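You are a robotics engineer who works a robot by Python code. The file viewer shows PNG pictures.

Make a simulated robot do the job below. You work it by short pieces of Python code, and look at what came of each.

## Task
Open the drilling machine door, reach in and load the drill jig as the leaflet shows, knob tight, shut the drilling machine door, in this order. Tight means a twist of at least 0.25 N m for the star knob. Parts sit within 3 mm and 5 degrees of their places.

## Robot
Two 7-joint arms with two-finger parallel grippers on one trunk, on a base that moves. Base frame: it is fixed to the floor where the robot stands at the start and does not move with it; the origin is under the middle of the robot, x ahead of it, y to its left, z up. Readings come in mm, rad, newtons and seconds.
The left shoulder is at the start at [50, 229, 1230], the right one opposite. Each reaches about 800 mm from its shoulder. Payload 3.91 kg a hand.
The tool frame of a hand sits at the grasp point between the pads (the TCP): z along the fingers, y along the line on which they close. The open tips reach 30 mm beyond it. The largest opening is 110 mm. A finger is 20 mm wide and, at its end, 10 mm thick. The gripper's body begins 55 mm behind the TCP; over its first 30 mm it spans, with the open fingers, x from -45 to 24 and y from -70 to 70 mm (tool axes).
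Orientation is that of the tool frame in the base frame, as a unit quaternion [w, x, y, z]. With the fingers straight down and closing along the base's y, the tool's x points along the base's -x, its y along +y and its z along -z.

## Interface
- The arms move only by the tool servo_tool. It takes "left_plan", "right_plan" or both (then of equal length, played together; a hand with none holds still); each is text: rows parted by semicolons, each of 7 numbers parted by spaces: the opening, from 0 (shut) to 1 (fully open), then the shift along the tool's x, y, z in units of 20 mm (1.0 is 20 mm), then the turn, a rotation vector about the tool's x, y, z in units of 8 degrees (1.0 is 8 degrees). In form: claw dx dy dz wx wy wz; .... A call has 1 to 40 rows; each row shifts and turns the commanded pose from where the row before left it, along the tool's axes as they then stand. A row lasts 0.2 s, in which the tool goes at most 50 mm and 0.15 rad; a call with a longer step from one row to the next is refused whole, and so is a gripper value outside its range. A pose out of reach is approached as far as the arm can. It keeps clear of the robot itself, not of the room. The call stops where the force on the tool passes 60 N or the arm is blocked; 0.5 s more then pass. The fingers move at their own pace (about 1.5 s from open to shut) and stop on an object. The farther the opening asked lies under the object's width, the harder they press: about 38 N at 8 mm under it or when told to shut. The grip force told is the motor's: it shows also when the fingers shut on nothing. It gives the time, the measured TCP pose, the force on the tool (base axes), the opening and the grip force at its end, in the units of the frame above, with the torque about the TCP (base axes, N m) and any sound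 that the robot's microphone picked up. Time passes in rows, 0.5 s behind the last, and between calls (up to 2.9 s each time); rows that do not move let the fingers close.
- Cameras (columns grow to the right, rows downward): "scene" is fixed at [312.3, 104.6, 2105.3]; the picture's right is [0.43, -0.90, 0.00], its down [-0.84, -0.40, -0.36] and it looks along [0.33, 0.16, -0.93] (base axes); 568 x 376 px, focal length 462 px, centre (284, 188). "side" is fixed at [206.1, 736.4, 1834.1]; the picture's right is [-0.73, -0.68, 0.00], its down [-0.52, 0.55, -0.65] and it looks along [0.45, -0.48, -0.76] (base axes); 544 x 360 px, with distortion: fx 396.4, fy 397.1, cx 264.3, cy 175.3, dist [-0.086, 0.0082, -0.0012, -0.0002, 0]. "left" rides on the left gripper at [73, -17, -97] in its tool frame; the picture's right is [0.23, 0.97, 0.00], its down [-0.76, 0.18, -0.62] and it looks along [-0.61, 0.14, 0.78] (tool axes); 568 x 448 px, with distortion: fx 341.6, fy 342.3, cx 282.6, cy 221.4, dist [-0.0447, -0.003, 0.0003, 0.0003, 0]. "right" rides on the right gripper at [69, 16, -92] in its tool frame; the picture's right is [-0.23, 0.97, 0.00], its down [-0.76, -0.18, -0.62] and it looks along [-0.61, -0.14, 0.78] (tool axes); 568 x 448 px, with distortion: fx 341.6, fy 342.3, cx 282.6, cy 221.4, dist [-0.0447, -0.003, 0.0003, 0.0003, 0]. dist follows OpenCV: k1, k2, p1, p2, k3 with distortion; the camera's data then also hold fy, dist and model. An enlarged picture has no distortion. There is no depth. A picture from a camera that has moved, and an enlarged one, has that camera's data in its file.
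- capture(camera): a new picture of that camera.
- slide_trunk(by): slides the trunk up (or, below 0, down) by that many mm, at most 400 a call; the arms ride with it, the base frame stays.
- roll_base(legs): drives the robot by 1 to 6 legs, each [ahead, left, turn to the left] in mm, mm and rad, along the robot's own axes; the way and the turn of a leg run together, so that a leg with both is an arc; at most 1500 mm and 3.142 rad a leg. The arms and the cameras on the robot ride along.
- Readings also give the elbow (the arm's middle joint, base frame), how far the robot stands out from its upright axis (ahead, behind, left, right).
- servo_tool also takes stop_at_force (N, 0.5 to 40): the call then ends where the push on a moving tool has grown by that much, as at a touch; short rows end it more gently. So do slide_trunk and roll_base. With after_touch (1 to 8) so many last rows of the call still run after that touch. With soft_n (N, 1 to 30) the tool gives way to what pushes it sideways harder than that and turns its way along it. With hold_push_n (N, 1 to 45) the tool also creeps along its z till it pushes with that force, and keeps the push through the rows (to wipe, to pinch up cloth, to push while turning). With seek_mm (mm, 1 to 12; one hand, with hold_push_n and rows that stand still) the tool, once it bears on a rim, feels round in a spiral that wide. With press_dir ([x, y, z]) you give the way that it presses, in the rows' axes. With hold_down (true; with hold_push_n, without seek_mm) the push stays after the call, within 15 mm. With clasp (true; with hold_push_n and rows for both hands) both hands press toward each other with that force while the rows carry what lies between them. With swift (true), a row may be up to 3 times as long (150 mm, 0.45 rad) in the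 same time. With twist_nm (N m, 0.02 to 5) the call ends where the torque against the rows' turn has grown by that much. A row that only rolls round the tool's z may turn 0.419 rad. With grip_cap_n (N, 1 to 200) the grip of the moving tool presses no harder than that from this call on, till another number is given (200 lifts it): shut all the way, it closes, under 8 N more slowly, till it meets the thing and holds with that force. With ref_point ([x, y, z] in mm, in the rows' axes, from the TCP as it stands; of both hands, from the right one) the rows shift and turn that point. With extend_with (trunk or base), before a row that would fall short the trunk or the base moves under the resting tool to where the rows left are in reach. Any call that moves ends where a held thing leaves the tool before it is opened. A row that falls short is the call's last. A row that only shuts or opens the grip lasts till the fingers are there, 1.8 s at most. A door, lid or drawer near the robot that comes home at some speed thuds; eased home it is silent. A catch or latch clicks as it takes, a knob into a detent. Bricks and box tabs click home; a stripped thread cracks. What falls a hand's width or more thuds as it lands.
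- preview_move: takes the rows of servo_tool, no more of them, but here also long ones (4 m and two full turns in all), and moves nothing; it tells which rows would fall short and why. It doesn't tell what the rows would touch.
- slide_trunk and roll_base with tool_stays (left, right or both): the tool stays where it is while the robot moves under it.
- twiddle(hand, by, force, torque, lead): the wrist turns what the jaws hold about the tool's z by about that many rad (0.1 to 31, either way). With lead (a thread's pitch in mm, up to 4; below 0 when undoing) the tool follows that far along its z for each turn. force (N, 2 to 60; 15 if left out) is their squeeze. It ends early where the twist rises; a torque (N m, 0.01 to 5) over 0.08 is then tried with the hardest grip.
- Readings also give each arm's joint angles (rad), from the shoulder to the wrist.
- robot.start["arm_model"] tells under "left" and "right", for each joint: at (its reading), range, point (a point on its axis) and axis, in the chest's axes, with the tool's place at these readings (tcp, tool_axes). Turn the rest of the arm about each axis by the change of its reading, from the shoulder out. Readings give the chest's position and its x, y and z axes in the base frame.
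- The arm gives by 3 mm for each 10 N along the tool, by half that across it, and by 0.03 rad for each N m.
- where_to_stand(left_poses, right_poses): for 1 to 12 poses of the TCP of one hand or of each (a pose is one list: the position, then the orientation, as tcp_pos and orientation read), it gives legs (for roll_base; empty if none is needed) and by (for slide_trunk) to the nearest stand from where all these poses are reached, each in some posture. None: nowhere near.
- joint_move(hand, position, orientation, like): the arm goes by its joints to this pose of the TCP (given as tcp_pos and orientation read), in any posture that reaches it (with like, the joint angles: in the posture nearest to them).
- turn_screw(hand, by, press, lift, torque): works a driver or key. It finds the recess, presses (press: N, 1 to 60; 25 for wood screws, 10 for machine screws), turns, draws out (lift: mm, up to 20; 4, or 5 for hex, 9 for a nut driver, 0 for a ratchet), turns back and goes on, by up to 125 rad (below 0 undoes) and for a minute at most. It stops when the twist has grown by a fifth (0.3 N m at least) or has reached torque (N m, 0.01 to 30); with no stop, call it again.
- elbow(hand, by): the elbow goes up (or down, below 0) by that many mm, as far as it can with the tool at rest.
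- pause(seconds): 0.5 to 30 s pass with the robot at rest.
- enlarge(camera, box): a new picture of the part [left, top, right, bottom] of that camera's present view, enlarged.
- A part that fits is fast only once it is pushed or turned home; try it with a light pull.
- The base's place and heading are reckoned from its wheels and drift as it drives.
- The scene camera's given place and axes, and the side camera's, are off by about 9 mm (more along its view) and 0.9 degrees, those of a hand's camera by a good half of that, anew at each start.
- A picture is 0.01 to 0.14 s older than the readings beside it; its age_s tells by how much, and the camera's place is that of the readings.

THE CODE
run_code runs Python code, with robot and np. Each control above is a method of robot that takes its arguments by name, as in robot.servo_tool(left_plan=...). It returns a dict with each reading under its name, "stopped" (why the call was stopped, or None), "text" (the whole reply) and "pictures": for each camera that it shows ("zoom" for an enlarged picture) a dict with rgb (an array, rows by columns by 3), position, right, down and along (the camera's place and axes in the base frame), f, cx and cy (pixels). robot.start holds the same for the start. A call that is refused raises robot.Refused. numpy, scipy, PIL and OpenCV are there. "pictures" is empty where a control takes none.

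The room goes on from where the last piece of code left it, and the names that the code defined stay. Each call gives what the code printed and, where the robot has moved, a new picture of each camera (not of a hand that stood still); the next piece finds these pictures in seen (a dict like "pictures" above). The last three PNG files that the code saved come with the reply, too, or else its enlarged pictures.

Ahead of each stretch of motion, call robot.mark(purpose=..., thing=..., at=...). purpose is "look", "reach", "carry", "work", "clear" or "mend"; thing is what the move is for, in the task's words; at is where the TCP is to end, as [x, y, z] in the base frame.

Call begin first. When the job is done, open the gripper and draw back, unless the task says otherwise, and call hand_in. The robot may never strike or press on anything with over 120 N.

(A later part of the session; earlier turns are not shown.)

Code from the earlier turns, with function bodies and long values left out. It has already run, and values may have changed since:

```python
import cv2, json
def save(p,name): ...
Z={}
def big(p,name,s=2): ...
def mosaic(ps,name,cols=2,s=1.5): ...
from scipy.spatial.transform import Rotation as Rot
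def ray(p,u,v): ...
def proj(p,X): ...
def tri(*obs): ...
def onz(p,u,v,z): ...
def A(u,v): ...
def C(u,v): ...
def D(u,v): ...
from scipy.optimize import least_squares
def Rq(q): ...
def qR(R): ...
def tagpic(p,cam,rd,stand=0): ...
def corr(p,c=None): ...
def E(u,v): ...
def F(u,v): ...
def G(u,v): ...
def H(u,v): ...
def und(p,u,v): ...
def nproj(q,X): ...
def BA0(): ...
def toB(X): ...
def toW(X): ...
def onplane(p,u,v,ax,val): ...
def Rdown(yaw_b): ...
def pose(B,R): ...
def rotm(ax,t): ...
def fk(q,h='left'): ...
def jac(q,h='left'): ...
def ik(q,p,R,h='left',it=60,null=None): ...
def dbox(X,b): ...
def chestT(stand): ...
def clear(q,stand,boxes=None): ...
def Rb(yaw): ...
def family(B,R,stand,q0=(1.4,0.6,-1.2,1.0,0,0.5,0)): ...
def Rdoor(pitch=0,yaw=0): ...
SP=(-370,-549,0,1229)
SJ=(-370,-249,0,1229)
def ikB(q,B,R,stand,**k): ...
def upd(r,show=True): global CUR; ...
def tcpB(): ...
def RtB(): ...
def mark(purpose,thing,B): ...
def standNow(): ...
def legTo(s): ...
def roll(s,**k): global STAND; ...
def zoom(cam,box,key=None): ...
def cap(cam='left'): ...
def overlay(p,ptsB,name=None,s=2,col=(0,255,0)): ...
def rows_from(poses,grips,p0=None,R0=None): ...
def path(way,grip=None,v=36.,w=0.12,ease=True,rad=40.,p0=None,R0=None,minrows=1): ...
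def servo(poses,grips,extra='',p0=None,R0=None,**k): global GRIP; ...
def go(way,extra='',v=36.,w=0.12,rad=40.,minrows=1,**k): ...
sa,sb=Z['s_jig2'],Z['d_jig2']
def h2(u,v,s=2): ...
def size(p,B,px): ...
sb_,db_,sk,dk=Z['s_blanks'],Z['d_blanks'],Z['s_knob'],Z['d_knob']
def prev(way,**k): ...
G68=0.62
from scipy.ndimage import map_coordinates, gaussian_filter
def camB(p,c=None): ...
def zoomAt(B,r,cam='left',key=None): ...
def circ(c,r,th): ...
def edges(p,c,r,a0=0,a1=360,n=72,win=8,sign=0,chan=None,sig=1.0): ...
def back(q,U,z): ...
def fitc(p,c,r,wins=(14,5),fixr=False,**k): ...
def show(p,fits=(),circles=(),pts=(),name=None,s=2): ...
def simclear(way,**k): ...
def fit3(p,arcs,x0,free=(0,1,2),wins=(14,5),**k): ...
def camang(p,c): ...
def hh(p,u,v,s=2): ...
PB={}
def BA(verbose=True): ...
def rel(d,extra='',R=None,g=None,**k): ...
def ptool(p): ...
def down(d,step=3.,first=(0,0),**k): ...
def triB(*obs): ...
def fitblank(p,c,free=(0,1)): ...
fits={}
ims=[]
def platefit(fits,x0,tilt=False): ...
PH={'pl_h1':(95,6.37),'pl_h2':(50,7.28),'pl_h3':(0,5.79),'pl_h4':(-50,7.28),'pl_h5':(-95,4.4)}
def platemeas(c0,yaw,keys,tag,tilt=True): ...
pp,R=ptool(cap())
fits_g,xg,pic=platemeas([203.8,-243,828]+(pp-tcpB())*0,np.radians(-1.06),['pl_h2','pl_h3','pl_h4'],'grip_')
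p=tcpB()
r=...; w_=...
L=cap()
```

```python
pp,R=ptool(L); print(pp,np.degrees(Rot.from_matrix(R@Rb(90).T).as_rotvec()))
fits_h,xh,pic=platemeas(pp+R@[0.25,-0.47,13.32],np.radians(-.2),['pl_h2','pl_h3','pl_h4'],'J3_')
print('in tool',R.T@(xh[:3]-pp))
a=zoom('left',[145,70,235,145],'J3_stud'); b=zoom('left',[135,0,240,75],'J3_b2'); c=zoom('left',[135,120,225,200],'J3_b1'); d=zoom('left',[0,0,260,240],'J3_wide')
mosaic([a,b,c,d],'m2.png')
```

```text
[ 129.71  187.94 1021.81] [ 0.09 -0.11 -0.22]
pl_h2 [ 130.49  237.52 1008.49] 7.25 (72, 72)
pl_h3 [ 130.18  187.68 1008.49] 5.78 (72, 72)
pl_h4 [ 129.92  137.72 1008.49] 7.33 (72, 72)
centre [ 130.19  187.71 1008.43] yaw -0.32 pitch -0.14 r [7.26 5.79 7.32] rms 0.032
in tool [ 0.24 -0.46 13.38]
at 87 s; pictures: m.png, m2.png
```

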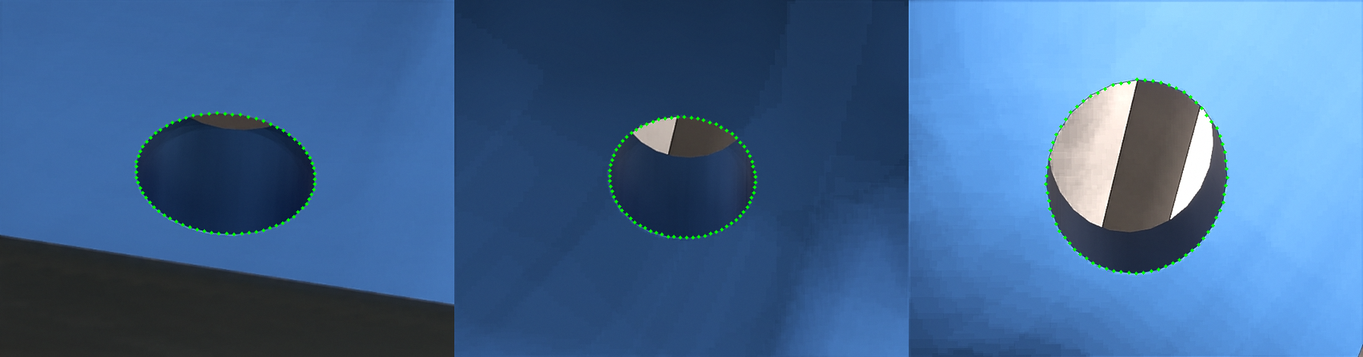

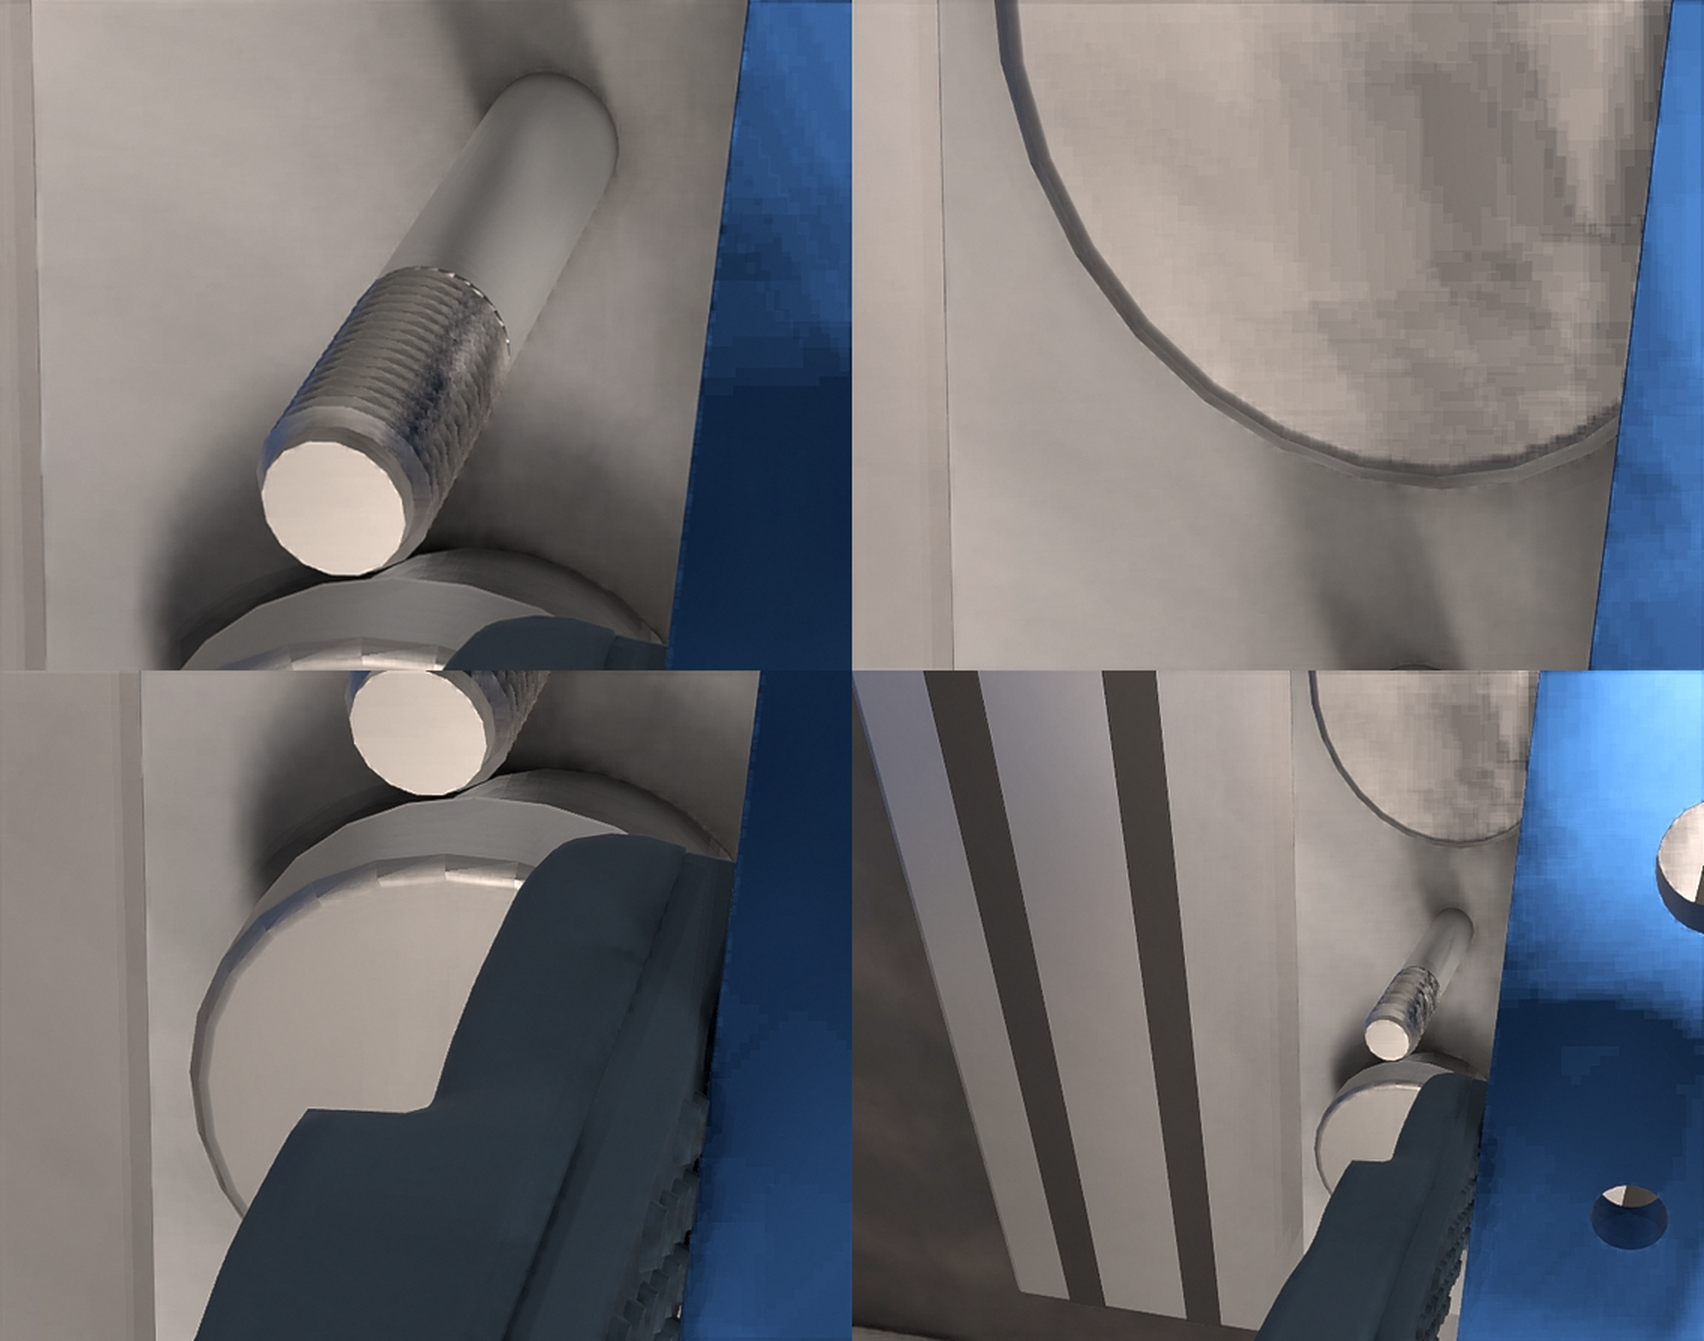

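```python
dz=(pp[2]-tcpB()[2])/2; print('dz',dz)
for z in (959.9+dz-1,959.9+dz,959.9+dz+1):
    c0=onplane(a,333/1.5,508/1.5,2,z); fs=fitc(a,c0,3.9,wins=(10,4,3),sign=-1); 
    fb=fitc(a,[c0[0],c0[1],z-68.1],5,a0=185,a1=300,wins=(10,4,3),fixr=True); print(z,fs['c'],fs['r'],fs['n'],'base',fb['c'],fb['n'])
def linefit(p,U0,U1,z,win=4,n=40):
    q=camB(p); U0=np.array(U0,float);U1=np.array(U1,float); t=(U1-U0)/np.linalg.norm(U1-U0); nn=np.array([t[1],-t[0]]); im=gaussian_filter(p['rgb'].astype(float).mean(2),1); s=np.arange(-win,win+.01,.1); out=[]
    for k in np.linspace(0,1,n):
        u=U0+(U1-U0)*k; xy=u+s[:,None]*nn; g=np.abs(np.gradient(map_coordinates(im,[xy[:,1],xy[:,0]],order=3,prefilter=False))); out.append(u+s[np.argmax(g)]*nn)
    X=back(q,np.array(out),z); cf=least_squares(lambda c:c[0]+c[1]*(X[:,1]-190)-X[:,0],[X[0,0],0],loss='cauchy',f_scale=.1)
    print('line a(190)=%.2f yaw %.2f rms %.2f'%(cf.x[0],-np.degrees(cf.x[1]),np.sqrt(np.median(cf.fun**2))),'b range',X[[0,-1],1]); return cf.x
def M4(u,v): return ((u-852)/1.5,(v-671)/1.5)
linefit(d,M4(1290,680),M4(1302,1220),891.75+dz,win=2.5)
for u0,u1 in [((1157,680),(1221,1320)),((1103,680),(1186,1312)),((979,680),(1104,1300)),((927,680),(1069,1292))]: linefit(d,M4(*u0),M4(*u1),870.7+dz)
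fb1=fitc(c,[fs['c'][0],fs['c'][1]+49.3,926+dz-1],23.85,a0=-35,a1=35,wins=(12,4),fixr=True); print(fb1['c'],fb1['n'])
fb2=fitc(b,[fs['c'][0],fs['c'][1]-50.5,926+dz],22.35,a0=5,a1=125,wins=(12,4),fixr=True,sign=-1); print(fb2['c'],fb2['n'])
show(a,[fs,fb],name='a.png')
# table slots against the jig in the fixed cameras
print('fixed cams: slot'); 
for p_,u0,u1 in [(sa,(110/2,235/2),(760/2,740/2)),(sa,(500/2,5/2),(950/2,350/2))]: linefit(p_,u0,u1,870.7)
```

```text
dz 0.7046767799310487
959.604676779931 [177.44 191.31 959.6 ] 3.9911055006571345 (72, 72) base [177.53 191.77 891.5 ] (64, 70)
960.604676779931 [177.22 190.82 960.6 ] 3.9662928732290466 (72, 72) base [177.4  191.44 892.5 ] (64, 69)
961.604676779931 [177.   190.33 961.6 ] 3.941480162150108 (72, 72) base [177.25 191.12 893.5 ] (64, 69)
line a(190)=215.19 yaw 0.02 rms 0.09 b range [147.77 288.33]
line a(190)=252.15 yaw -0.01 rms 0.02 b range [157.91 356.7 ]
line a(190)=264.26 yaw 0.01 rms 0.02 b range [160.71 355.61]
line a(190)=292.05 yaw -0.02 rms 0.02 b range [167.12 356.31]
line a(190)=304.23 yaw 0.01 rms 0.01 b range [170.03 355.53]
[177.46 240.26 925.7 ] (69, 72)
[177.34 140.25 926.7 ] (70, 72)
fixed cams: slot
line a(190)=120.79 yaw -0.01 rms 0.02 b range [355.89  81.34]
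line a(190)=265.85 yaw -0.01 rms 0.02 b range [317.08 122.35]
at 87 s; pictures: a.png
```

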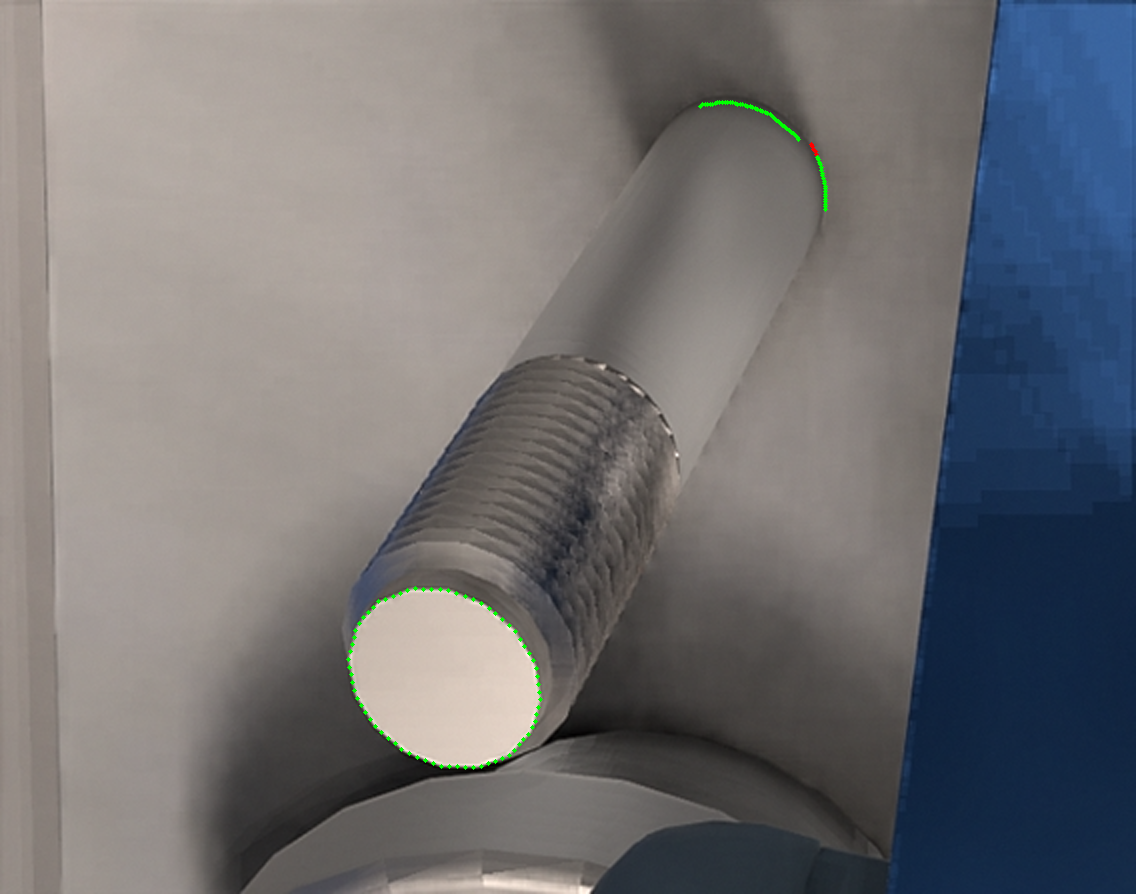

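```python
q=camB(d); REF_end=back(q,np.array([M4(1020,1291),M4(1070,1299.5),M4(1104,1305),M4(1187,1318.5)]),870.7+dz); print(REF_end)
STUD3=np.array([177.3,191.0]); 
p=tcpB(); Rn=rotm([1,0,0],np.radians(0.1))@rotm([0,0,1],np.radians(0.32))@RtB()
r=go([(p+[47.0,3.3,-8],Rn),(p+[47.0,3.3,-30],Rn)],v=16,rad=12)
L=cap(); pp,R=ptool(L); print(pp,np.degrees(Rot.from_matrix(R@Rb(90).T).as_rotvec()))
d2=zoom('left',[0,0,260,260],'J3_wide2'); e=zoom('left',[150,170,260,290],'J3_far2'); s_=zoom('scene',[235,88,330,168]); d_=zoom('side',[128,150,228,228])
mosaic([d2,e,s_,d_],'m.png')
```

```text
[[320.62 358.74 871.4 ]
 [303.93 358.84 871.4 ]
 [292.42 358.77 871.4 ]
 [263.87 358.64 871.4 ]]
t 88.7 stopped: None | tcpB [178.15 190.49 991.1 ] rotB [ 0.05 -0.38 90.19] | F [ 0.75  0.3  -3.9 ] T [0.03 0.03 0.01] w 45.7 g 37.9
   q [1.047, 0.778, -0.695, 1.073, 1.0, -1.787, 1.637] elbowB [-116.71  194.88 1127.7 ] chestB [-372.48 -246.47 1227.1 ]
   >> left joints allow a turn about the tool's z of: [4.712, -1.396]
[177.5  191.1  991.46] [ 0.3  -0.2   0.36]
at 89 s; pictures: scene, left, side, m.png
```

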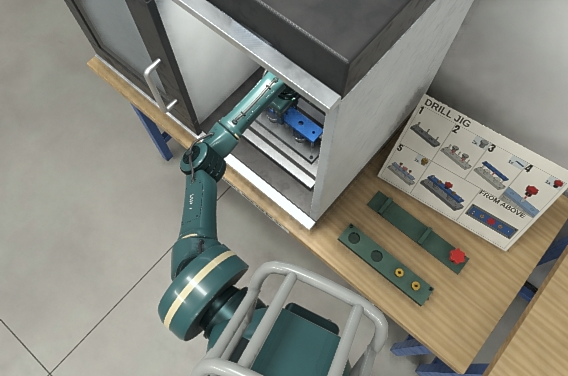

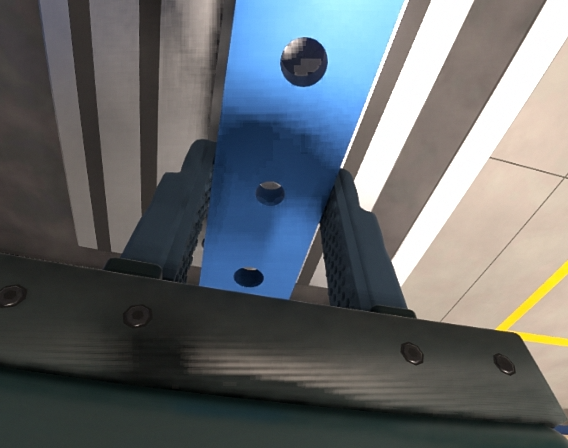

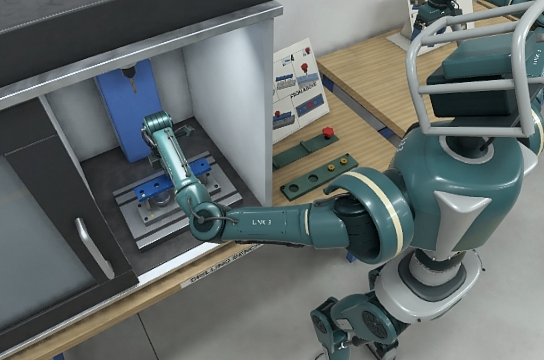

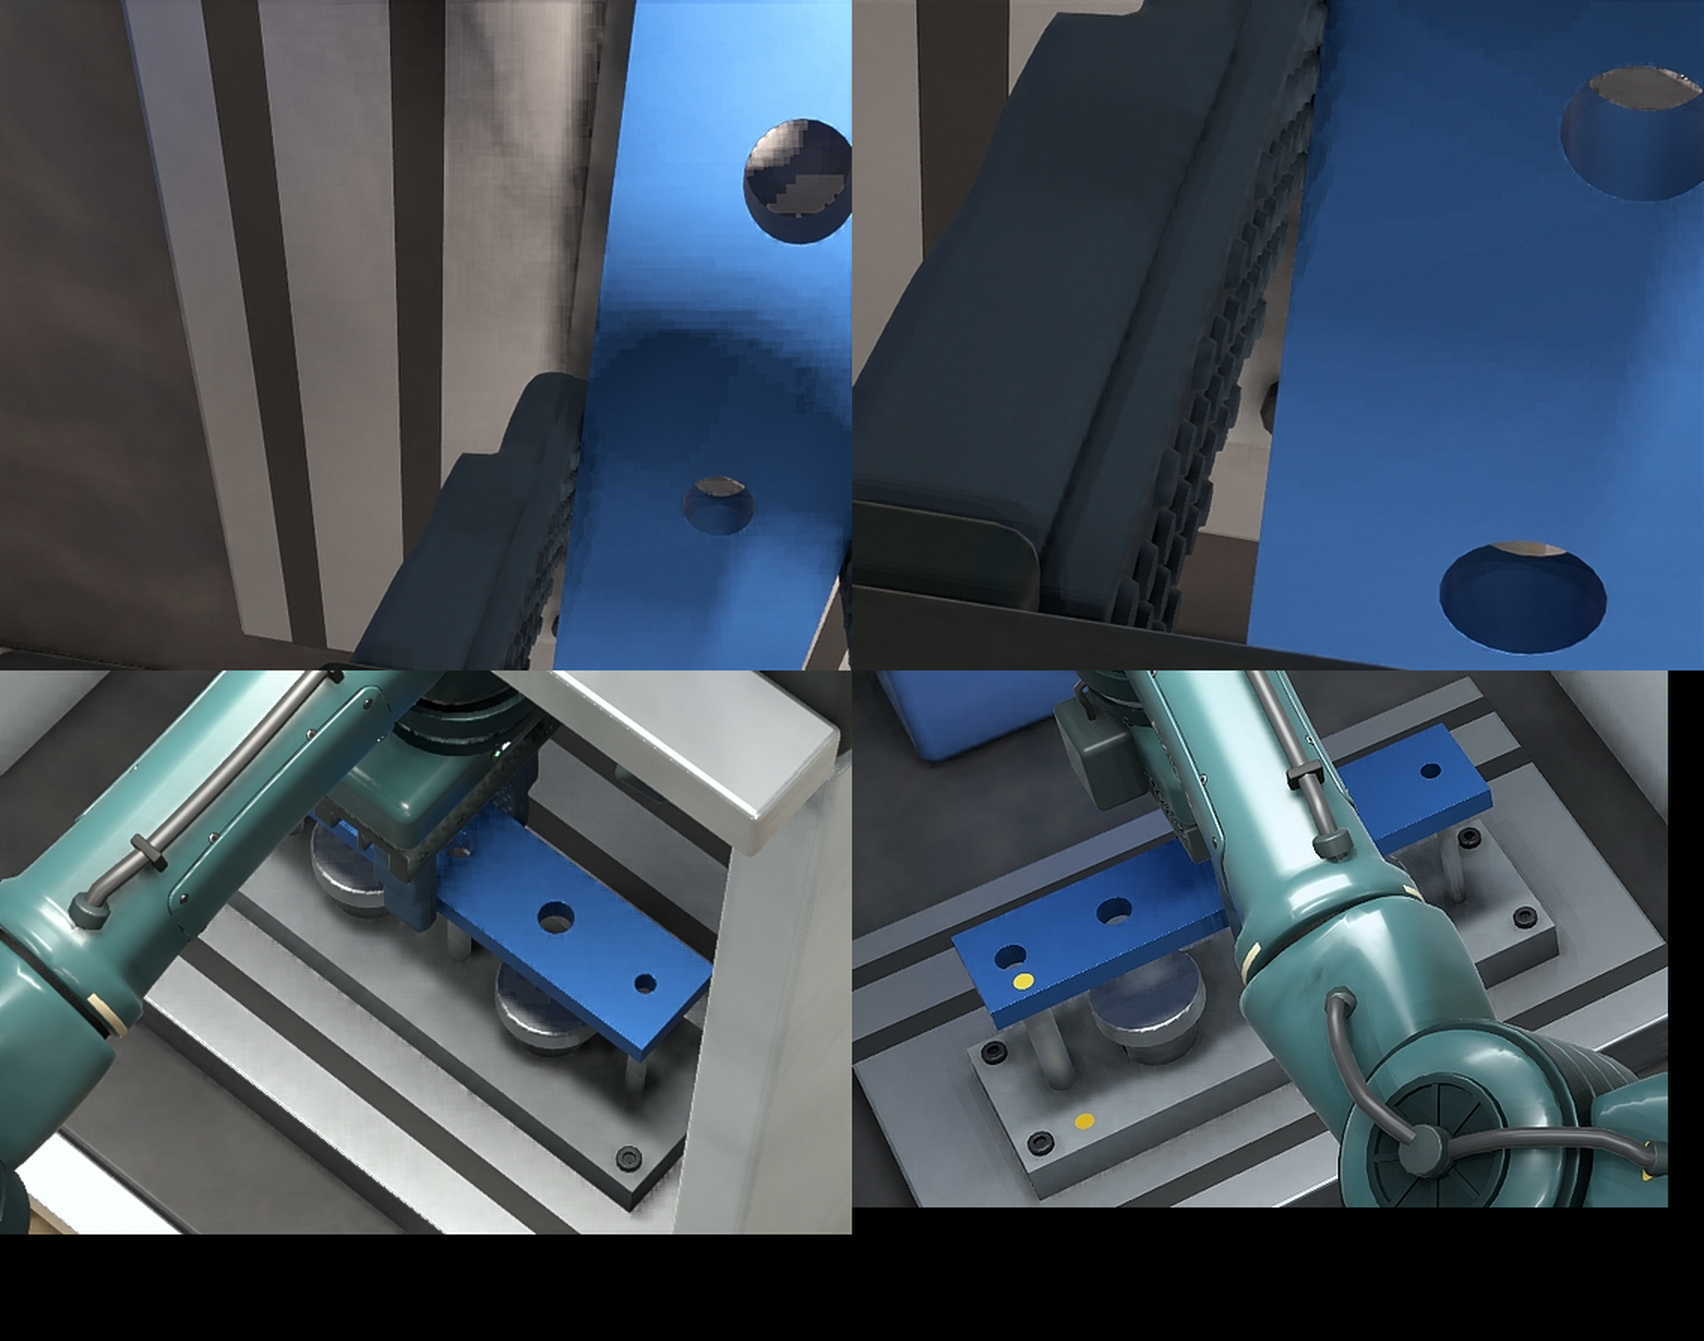

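```python
X5,e5=triB(hh(s_,646,984-671,1.5),hh(d_,1431-852,771-671,1.5)); print('h5',X5,e5,'pin',PB['j_pinRt'])
f5s=fitc(s_,X5,4.4,wins=(3,2),sign=1,chan=[0,0,1]); f5d=fitc(d_,X5,4.4,wins=(3,2),sign=1,chan=[0,0,1]); print(f5s['c'],f5d['c'])
X1=onplane(d_,(1010-852+.5)/1.5-.5,(957-671+.5)/1.5-.5,2,X5[2]); f1=fitc(d_,X1,6.4,wins=(3,2),sign=1,chan=[0,0,1],fixr=True); print('h1',X1,f1['c'],'pin',PB['j_pinLt'])
f4=fitc(s_,X5+[0,45,0],7.28,wins=(3,2),fixr=True); f2=fitc(d_,X1-[0,45,0],7.28,wins=(3,2),fixr=True); print('h4',f4['c'],'h2',f2['c'])
zt=871.4+(pp[2]-(1021.81-30))*1
for u0,u1 in [((444,10),(441,470)),((389,10),(403,555)),((261,10),(326,640)),((204,10),(290,635))]: linefit(d2,np.array(u0)/1.5,np.array(u1)/1.5,zt)
print(back(camB(d2),np.array([(243,633),(291,641.5),(327,647)])/1.5,zt),'plate centre',pp+R@[0.24,-0.46,13.38])
```

```text
h5 [180.29  97.3  977.89] [0.2, 0.2] pin [178.9   96.37 955.69]
[180.18  97.76 977.89] [180.27  97.5  977.89]
h1 [179.74 287.55 977.89] [179.49 287.54 977.89] pin [178.97 286.35 955.67]
h4 [180.1  142.83 977.89] h2 [179.77 242.55 977.89]
line a(190)=252.27 yaw -0.00 rms 0.03 b range [149.1  270.12]
line a(190)=264.30 yaw 0.01 rms 0.02 b range [152.01 307.05]
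line a(190)=292.11 yaw 0.00 rms 0.01 b range [158.8  353.92]
line a(190)=304.22 yaw 0.02 rms 0.01 b range [161.72 354.29]
[[320.93 357.48 871.05]
 [304.49 357.75 871.05]
 [291.95 357.48 871.05]] plate centre [178.01 190.93 978.08]
at 89 s; pictures: none, as the robot has not moved
```

```python
p=tcpB(); Rn=rotm([1,0,0],np.radians(-0.15))@rotm([0,1,0],np.radians(0.2))@rotm([0,0,1],np.radians(-0.23))@RtB()
ps=[(p+[-0.8,-1.15,-z],Rn) for z in [2,5,8,11,14,17,21,25,29,33,37,40,42,44]]
r=servo(ps,[0]*len(ps),stop_at_force=8)
```

```text
t 92.3 stopped: stopped in row 14 (left hand): the force on the tool changed by as much as was asked; the commanded pose now lies on the row's line, as far along as the tool got | tcpB [175.79 190.79 950.3 ] rotB [ 0.03 -0.25 90.03] | F [ 0.19 -1.09 -1.9 ] T [ 0.01 -0.01  0.04] w 45.7 g 37.9
   q [0.991, 0.771, -0.723, 1.047, 1.005, -1.698, 1.628] elbowB [-121.9   192.24 1113.2 ] chestB [-372.45 -246.57 1227.  ]
   >> left joints allow a turn about the tool's z of: [4.712, -1.396]
   >> stopped in row 14 (left hand): the force on the tool changed by as much as was asked; the commanded pose now lies on the row's line, as far along as the tool got
at 92 s; pictures: scene, left, side
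```

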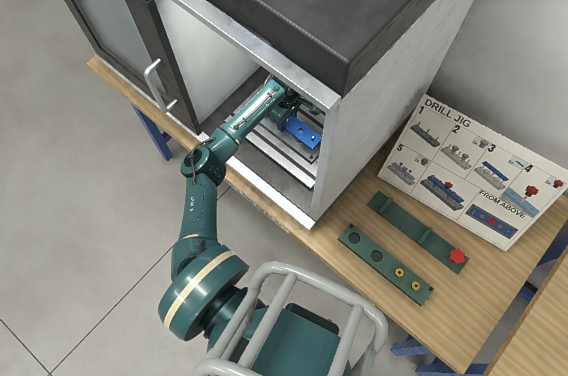

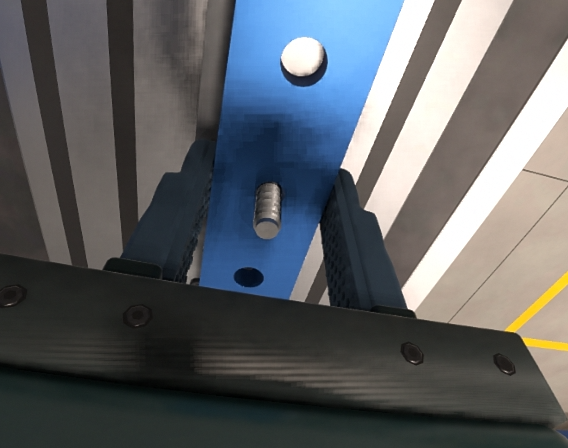

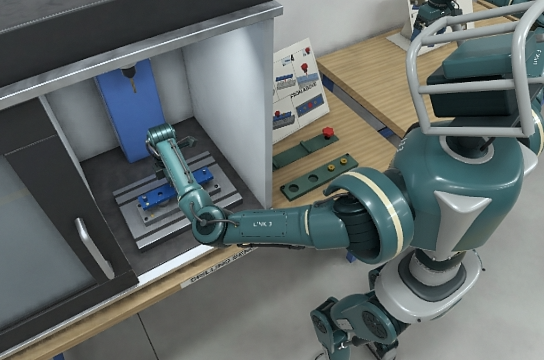

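```python
st_=zoom('left',[232,170,304,245],'J3_seat_stud')
mark('clear','blue plate',[-100,140,980])
p0=tcpB();R0=RtB()
ps,gs=path([([p0[0],p0[1],1015],None),([60,165,1015],None),([-100,110,980],Rb(90))],grip=G68,rad=30)
r=servo([(p0,R0)]+ps,[G68]+gs)
if not r['stopped']:
    mark('reach','star knob',[204,-411,852])
    r=roll(SP)
a=zoom('scene',[235,88,330,168]); b=zoom('side',[132,160,228,228]); c=zoom('scene',[430,235,480,280],'s_knob2'); mosaic([a,b,st_,c],'m.png')
Z['s_pl'],Z['d_pl']=a,b
```

```text
t 95.9 stopped: None | tcpB [-100.76  110.94  979.9 ] rotB [ 0.38  0.05 90.1 ] | F [ 0.12 -0.07  0.4 ] T [ 0.01 -0.01  0.02] w 67.4 g 0.1
   q [0.372, 1.705, -0.672, 2.381, 1.442, -1.279, 2.328] elbowB [-320.79  292.64 1260.9 ] chestB [-372.63 -246.3  1227.9 ]
   >> left joints allow a turn about the tool's z of: [5.236, -0.698]
leg [2.0, -302.7, -0.004]
t 99.4 stopped: None | tcpB [ -98.3  -192.84  981.4 ] rotB [ 0.38  0.05 90.1 ] | F [-0.16 -0.56 -0.4 ] T [ 0.    0.   -0.04] w 67.4 g 0.0
   q [0.372, 1.705, -0.67, 2.379, 1.443, -1.281, 2.327] elbowB [-317.97  -13.22 1262.9 ] chestB [-371.17 -549.42 1227.1 ]
at 99 s; pictures: scene, right, left, side, m.png
```

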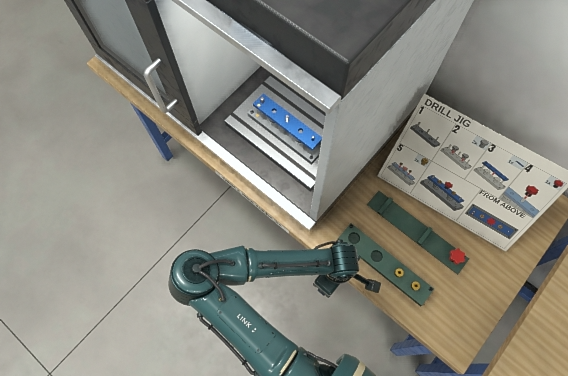

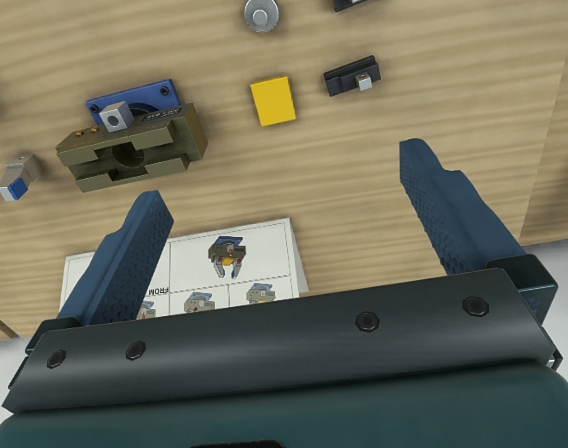

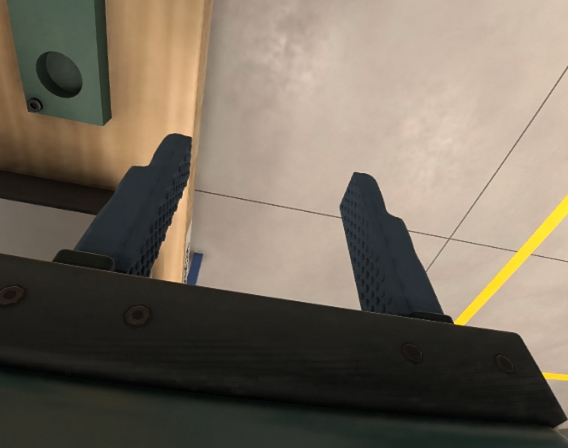

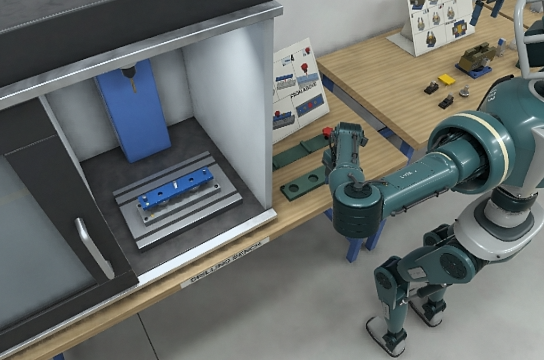

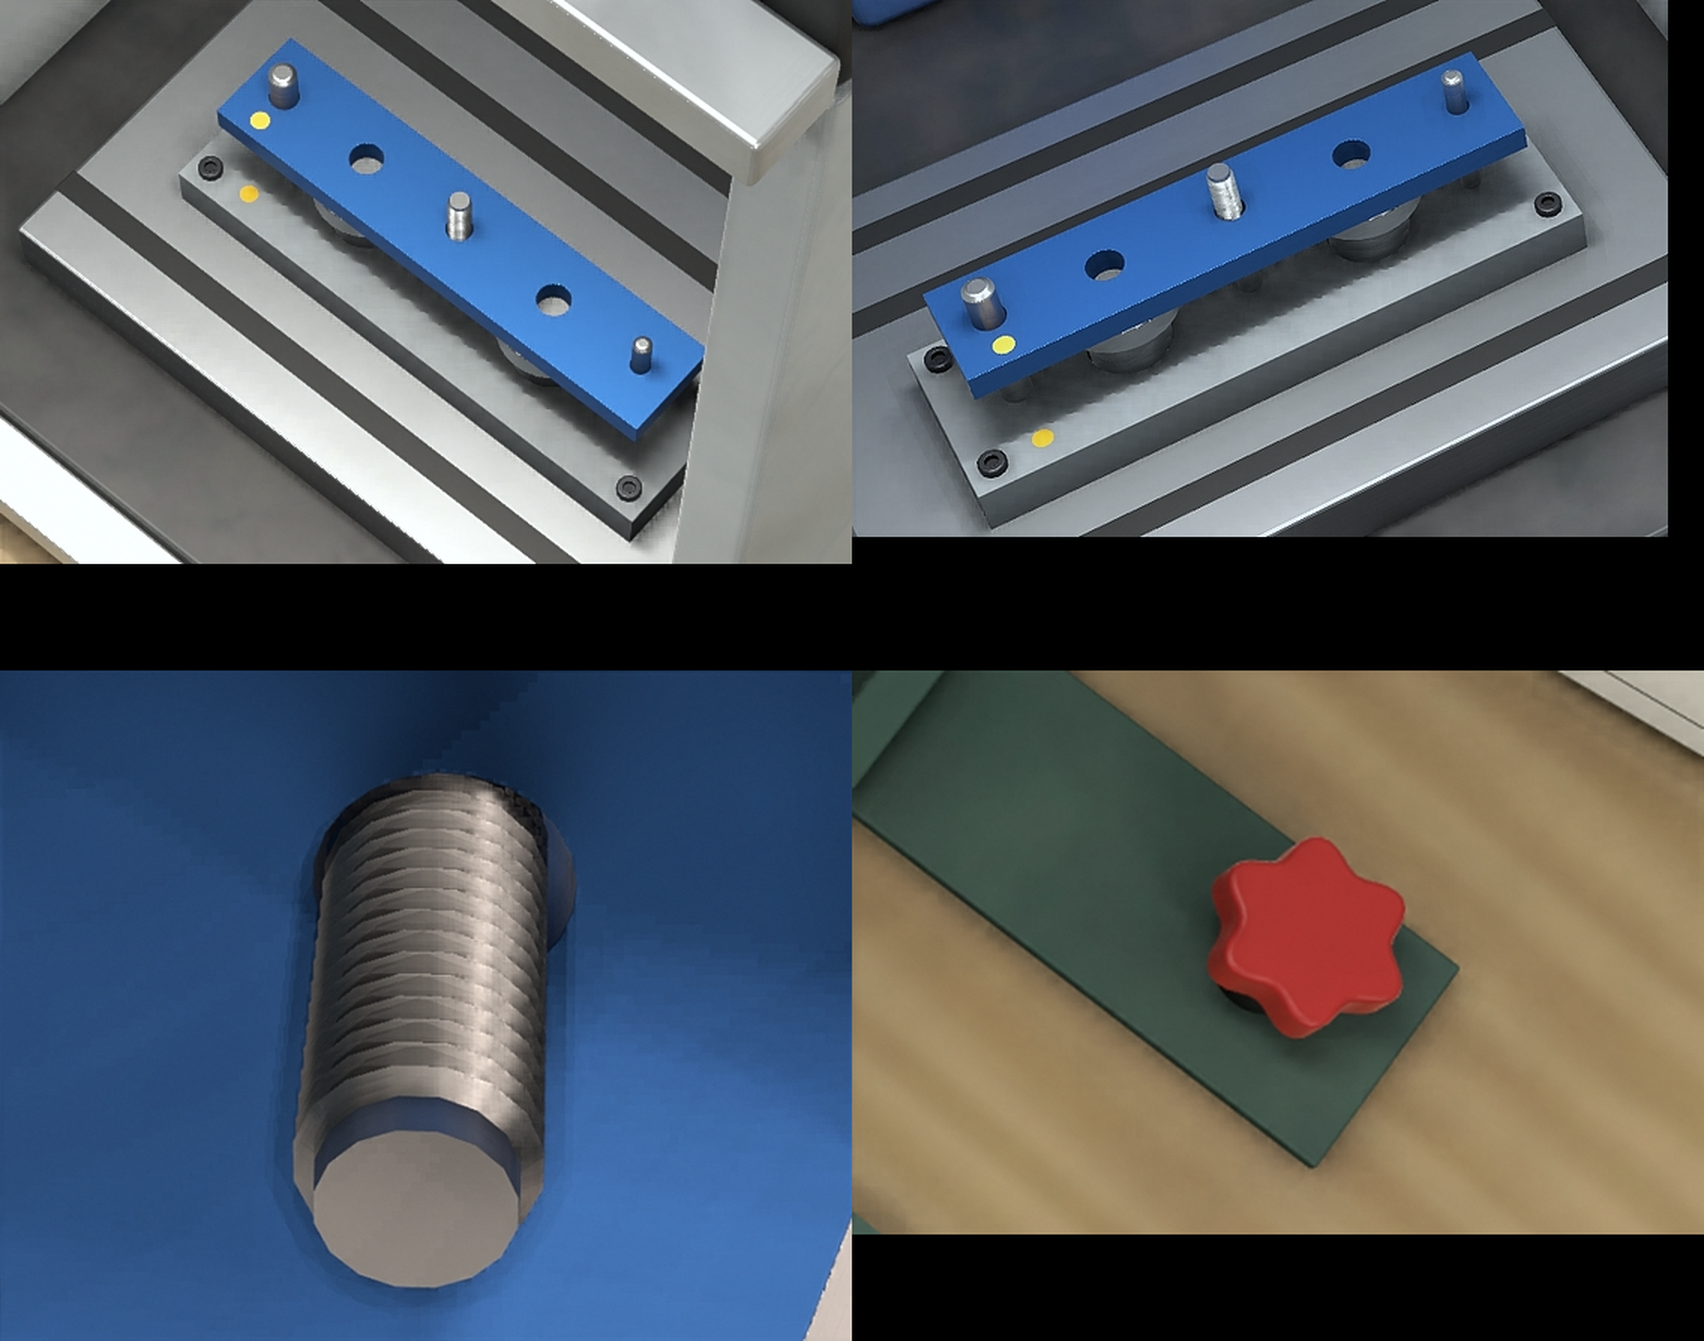

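```python
T=np.array([onplane(c,(u-852)/1.5,(v-671)/1.5,2,840.4) for u,v in [(1318,839),(1402,903),(1396,997),(1305,1024),(1229,962),(1233,869)]]); c0=T.mean(0); print(c0)
for t in T: print(round(np.degrees(np.arctan2(*(t-c0)[1::-1])),1),round(np.linalg.norm(t-c0),1))
print('plate top',triB(hh(a,366.5,158.5,1.5),hh(b,1105-852,265,1.5)),triB(hh(a,553.5,300,1.5),hh(b,1351.5-852,154.5,1.5)))
print('hub foot',triB(hh(Z['s_knob2'],1262-852,980-671,1.5),hh(dk,1204.5-852,747-564,1.5)))
big(dk,'a.png',2)
```

```text
[ 203.82 -409.1   840.4 ]
30.5 21.3
-31.7 21.4
-91.3 21.7
-152.2 21.0
149.5 20.7
89.0 21.4
plate top (array([178.65, 241.08, 937.89]), [0.1, 0.1]) (array([178.53, 141.1 , 937.78]), [0.1, 0.1])
hub foot (array([ 203.34, -410.57,  804.08]), [1.5, 1.5])
at 99 s; pictures: a.png
```

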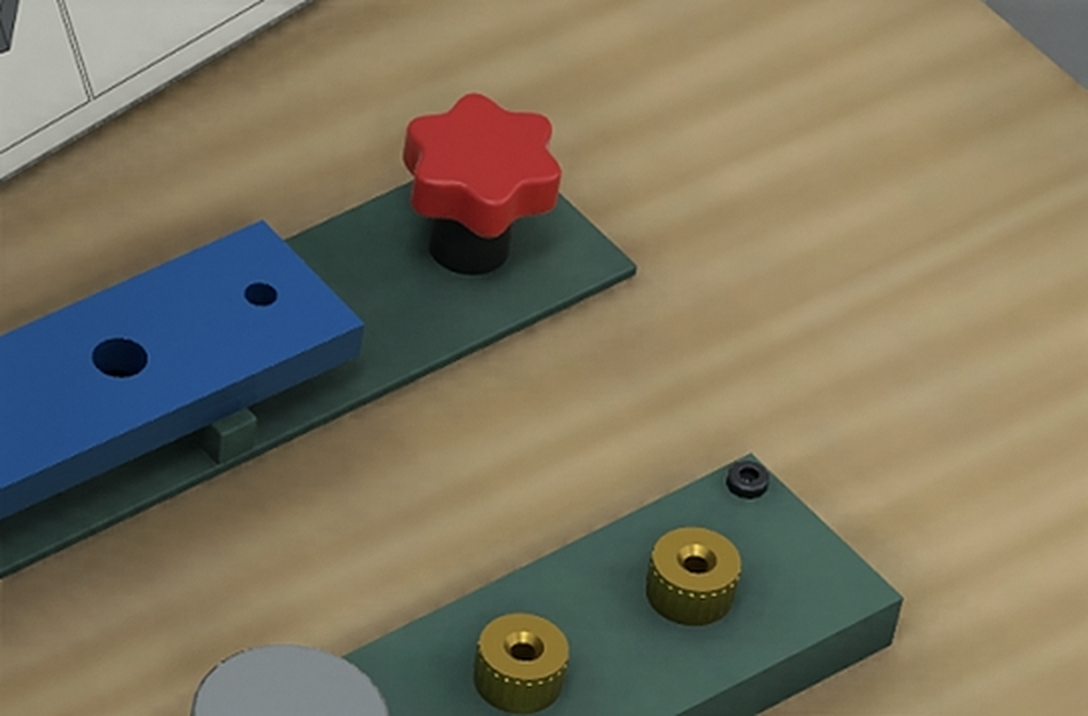

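```python
w_=[([130,-360,960],Rb(89.5),0.58),([204,-411,900],Rb(89.0),0.56)]
simclear(w_+[([204,-411,849],None)])
r=go(w_)
a=zoomAt([204,-411,835],34,key='k_near'); pp,R=ptool(a); print(pp)
def star(p,z,c0,arc=(-100,100)):
    """top outline of the red knob on the far side, fitted by six-fold symmetry"""
    q=camB(p); im=p['rgb'].astype(float); red=gaussian_filter((im[...,0]-im[...,1])/(im.sum(2)+15),1); thr=0.5*(np.percentile(red,95)+0.12)
    from skimage import measure
    return red
im=a['rgb'].astype(float); red=gaussian_filter((im[...,0]-im[...,1])/(im.sum(2)+15),1)
print(np.percentile(red,[5,30,50,70,90]))
show(a,circles=[([204,-411,840.4],22),([204,-411,826.4],22),([204,-411,804],11)],name='a.png')
```

```text
min clear 96  max ik err 0.0 q [ 0.98  0.2  -0.97  0.91  0.85 -1.53  2.09] elbow [ -61.49 -272.12 1065.1 ]
t 102.6 stopped: None | tcpB [ 205.51 -411.55  902.2 ] rotB [-0.41  0.2  89.04] | F [-0.04  0.92  0.1 ] T [-0.04  0.02 -0.02] w 61.0 g 0.0
   q [1.054, 0.264, -1.011, 1.026, 0.941, -1.621, 2.152] elbowB [ -53.7  -253.95 1086.5 ] chestB [-371.19 -549.33 1226.9 ]
   >> left joints allow a turn about the tool's z of: [5.236, -0.873]
[ 203.59 -410.81  901.46]
[-0.05 -0.03  0.08  0.09  0.33]
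at 103 s; pictures: scene, left, side, a.png
```

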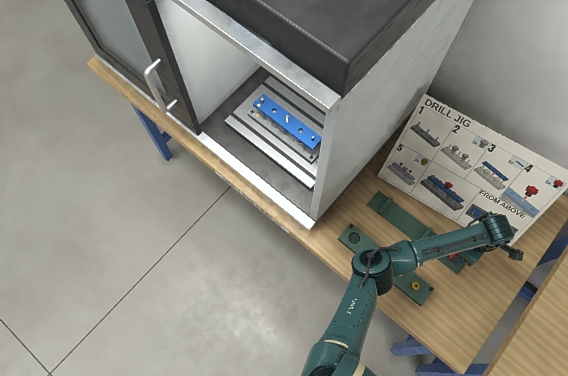

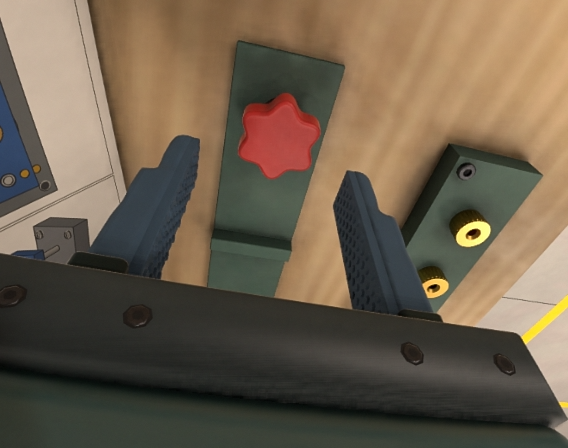

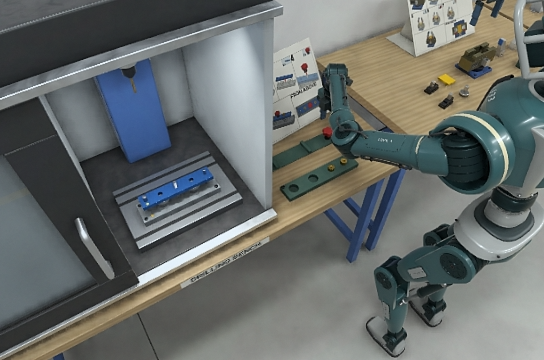

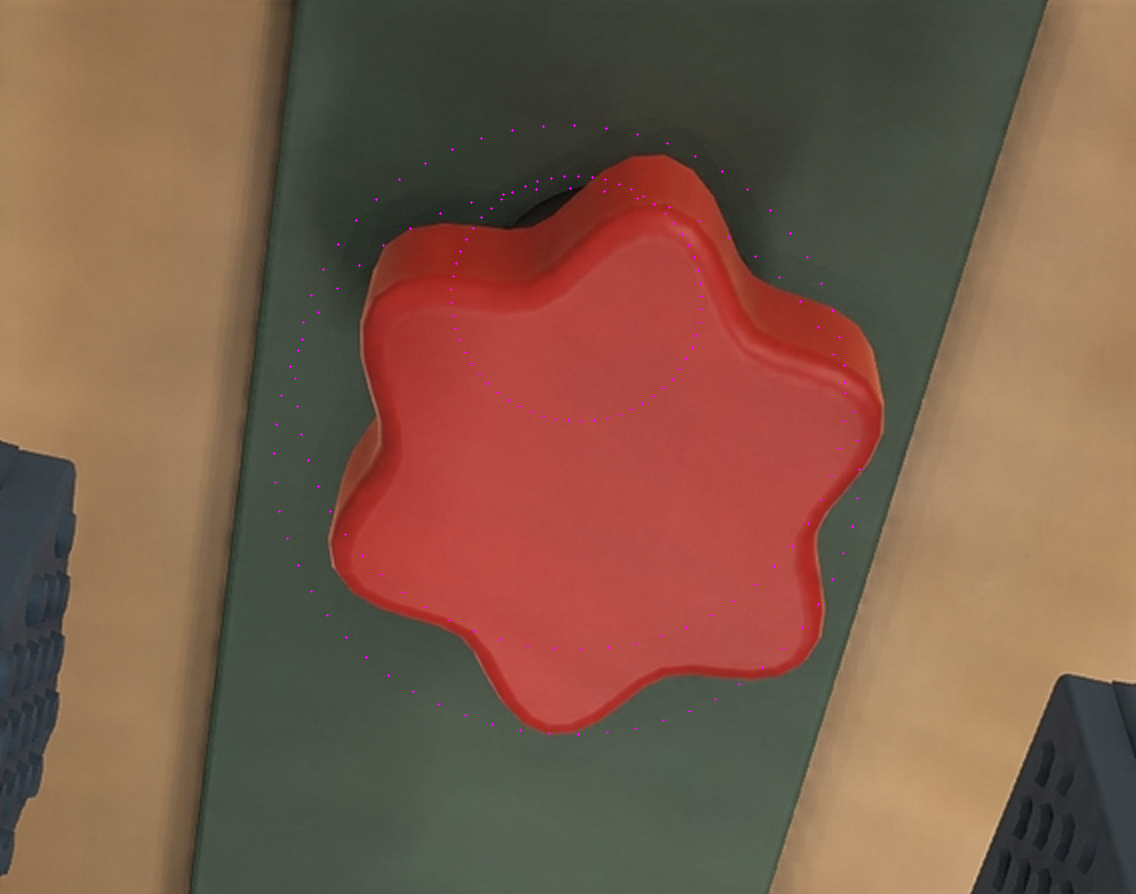

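```python
def starpts(p):
    im=p['rgb'].astype(float); red=gaussian_filter((im[...,0]-im[...,1])/(im.sum(2)+15),0.8)
    big_=cv2.resize(red,None,fx=4,fy=4,interpolation=cv2.INTER_CUBIC); m=(big_>0.2).astype(np.uint8)
    cs,_=cv2.findContours(m,cv2.RETR_EXTERNAL,cv2.CHAIN_APPROX_NONE); cn=max(cs,key=cv2.contourArea)[::12,0].astype(float)
    return (cn+.5)/4-.5
def starfit(p,c0,phi,shape=None,freez=False):
    U=starpts(p); q=camB(p)
    def f(x):
        sh=x[4:] if shape is None else shape; out=[]
        for dz in (0,-sh[3]*.5,-sh[3]):
            X=back(q,U,(x[2] if freez else c0[2])-1+dz)[:,:2]-x[:2]; th=np.arctan2(X[:,1],X[:,0])-x[3]
            out.append(np.linalg.norm(X,axis=1)-(sh[0]+sh[1]*np.cos(6*th)+sh[2]*np.cos(12*th)))
        return np.r_[np.min(out,0),0 if freez else x[2]-c0[2]]
    s=least_squares(f,np.r_[c0,np.radians(phi),[19.5,2.7,0,12] if shape is None else []],loss='cauchy',f_scale=.2); x=s.x
    print('star',x[:3],'phi %.1f'%np.degrees(x[3]),x[4:],'med %.3f'%np.median(np.abs(s.fun))); return x
dzk=(pp[2]-tcpB()[2])/2
xk=starfit(a,[202,-411.5,840.6+dzk],89); SHAPE=xk[4:]
zoomAt([64,-345,830],55,key='bush_from_k')
d=xk[:3]-pp-R@[0.25,-0.47,0]; print(d)
p=tcpB(); yaw=np.degrees(xk[3])
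r=go([([p[0]+d[0],p[1]+d[1],850.5],Rb(yaw))],extra='; 0 0 0 0 0 0 0',v=14)
a=zoomAt(tcpB()+[0,0,-18],34,key='k_grip'); pp,R=ptool(a); xg=starfit(a,pp+[0,0,-10],yaw,SHAPE,True); print('in tool',R.T@(xg[:3]-pp)); big(a,'a.png')
```

```text
star [ 201.24 -410.51  840.23] phi 90.0 [19.43  2.44  0.05 11.24] med 0.067
[ -2.82   0.56 -61.23]
t 105.3 stopped: None | tcpB [ 202.47 -411.02  848.9 ] rotB [ 0.18 -0.36 89.94] | F [-0.46  0.19 -0.4 ] T [-0.02  0.   -0.01] w 37.8 g 38.0
   q [1.007, 0.23, -1.061, 0.923, 0.918, -1.503, 2.14] elbowB [ -58.7  -263.48 1072.9 ] chestB [-371.07 -549.4  1226.8 ]
   >> left joints allow a turn about the tool's z of: [5.236, -0.873]
star [ 202.62 -411.79  841.09] phi 90.0 [] med 0.099
in tool [ 0.46 -0.47  8.22]
at 105 s; pictures: scene, left, side, a.png
```

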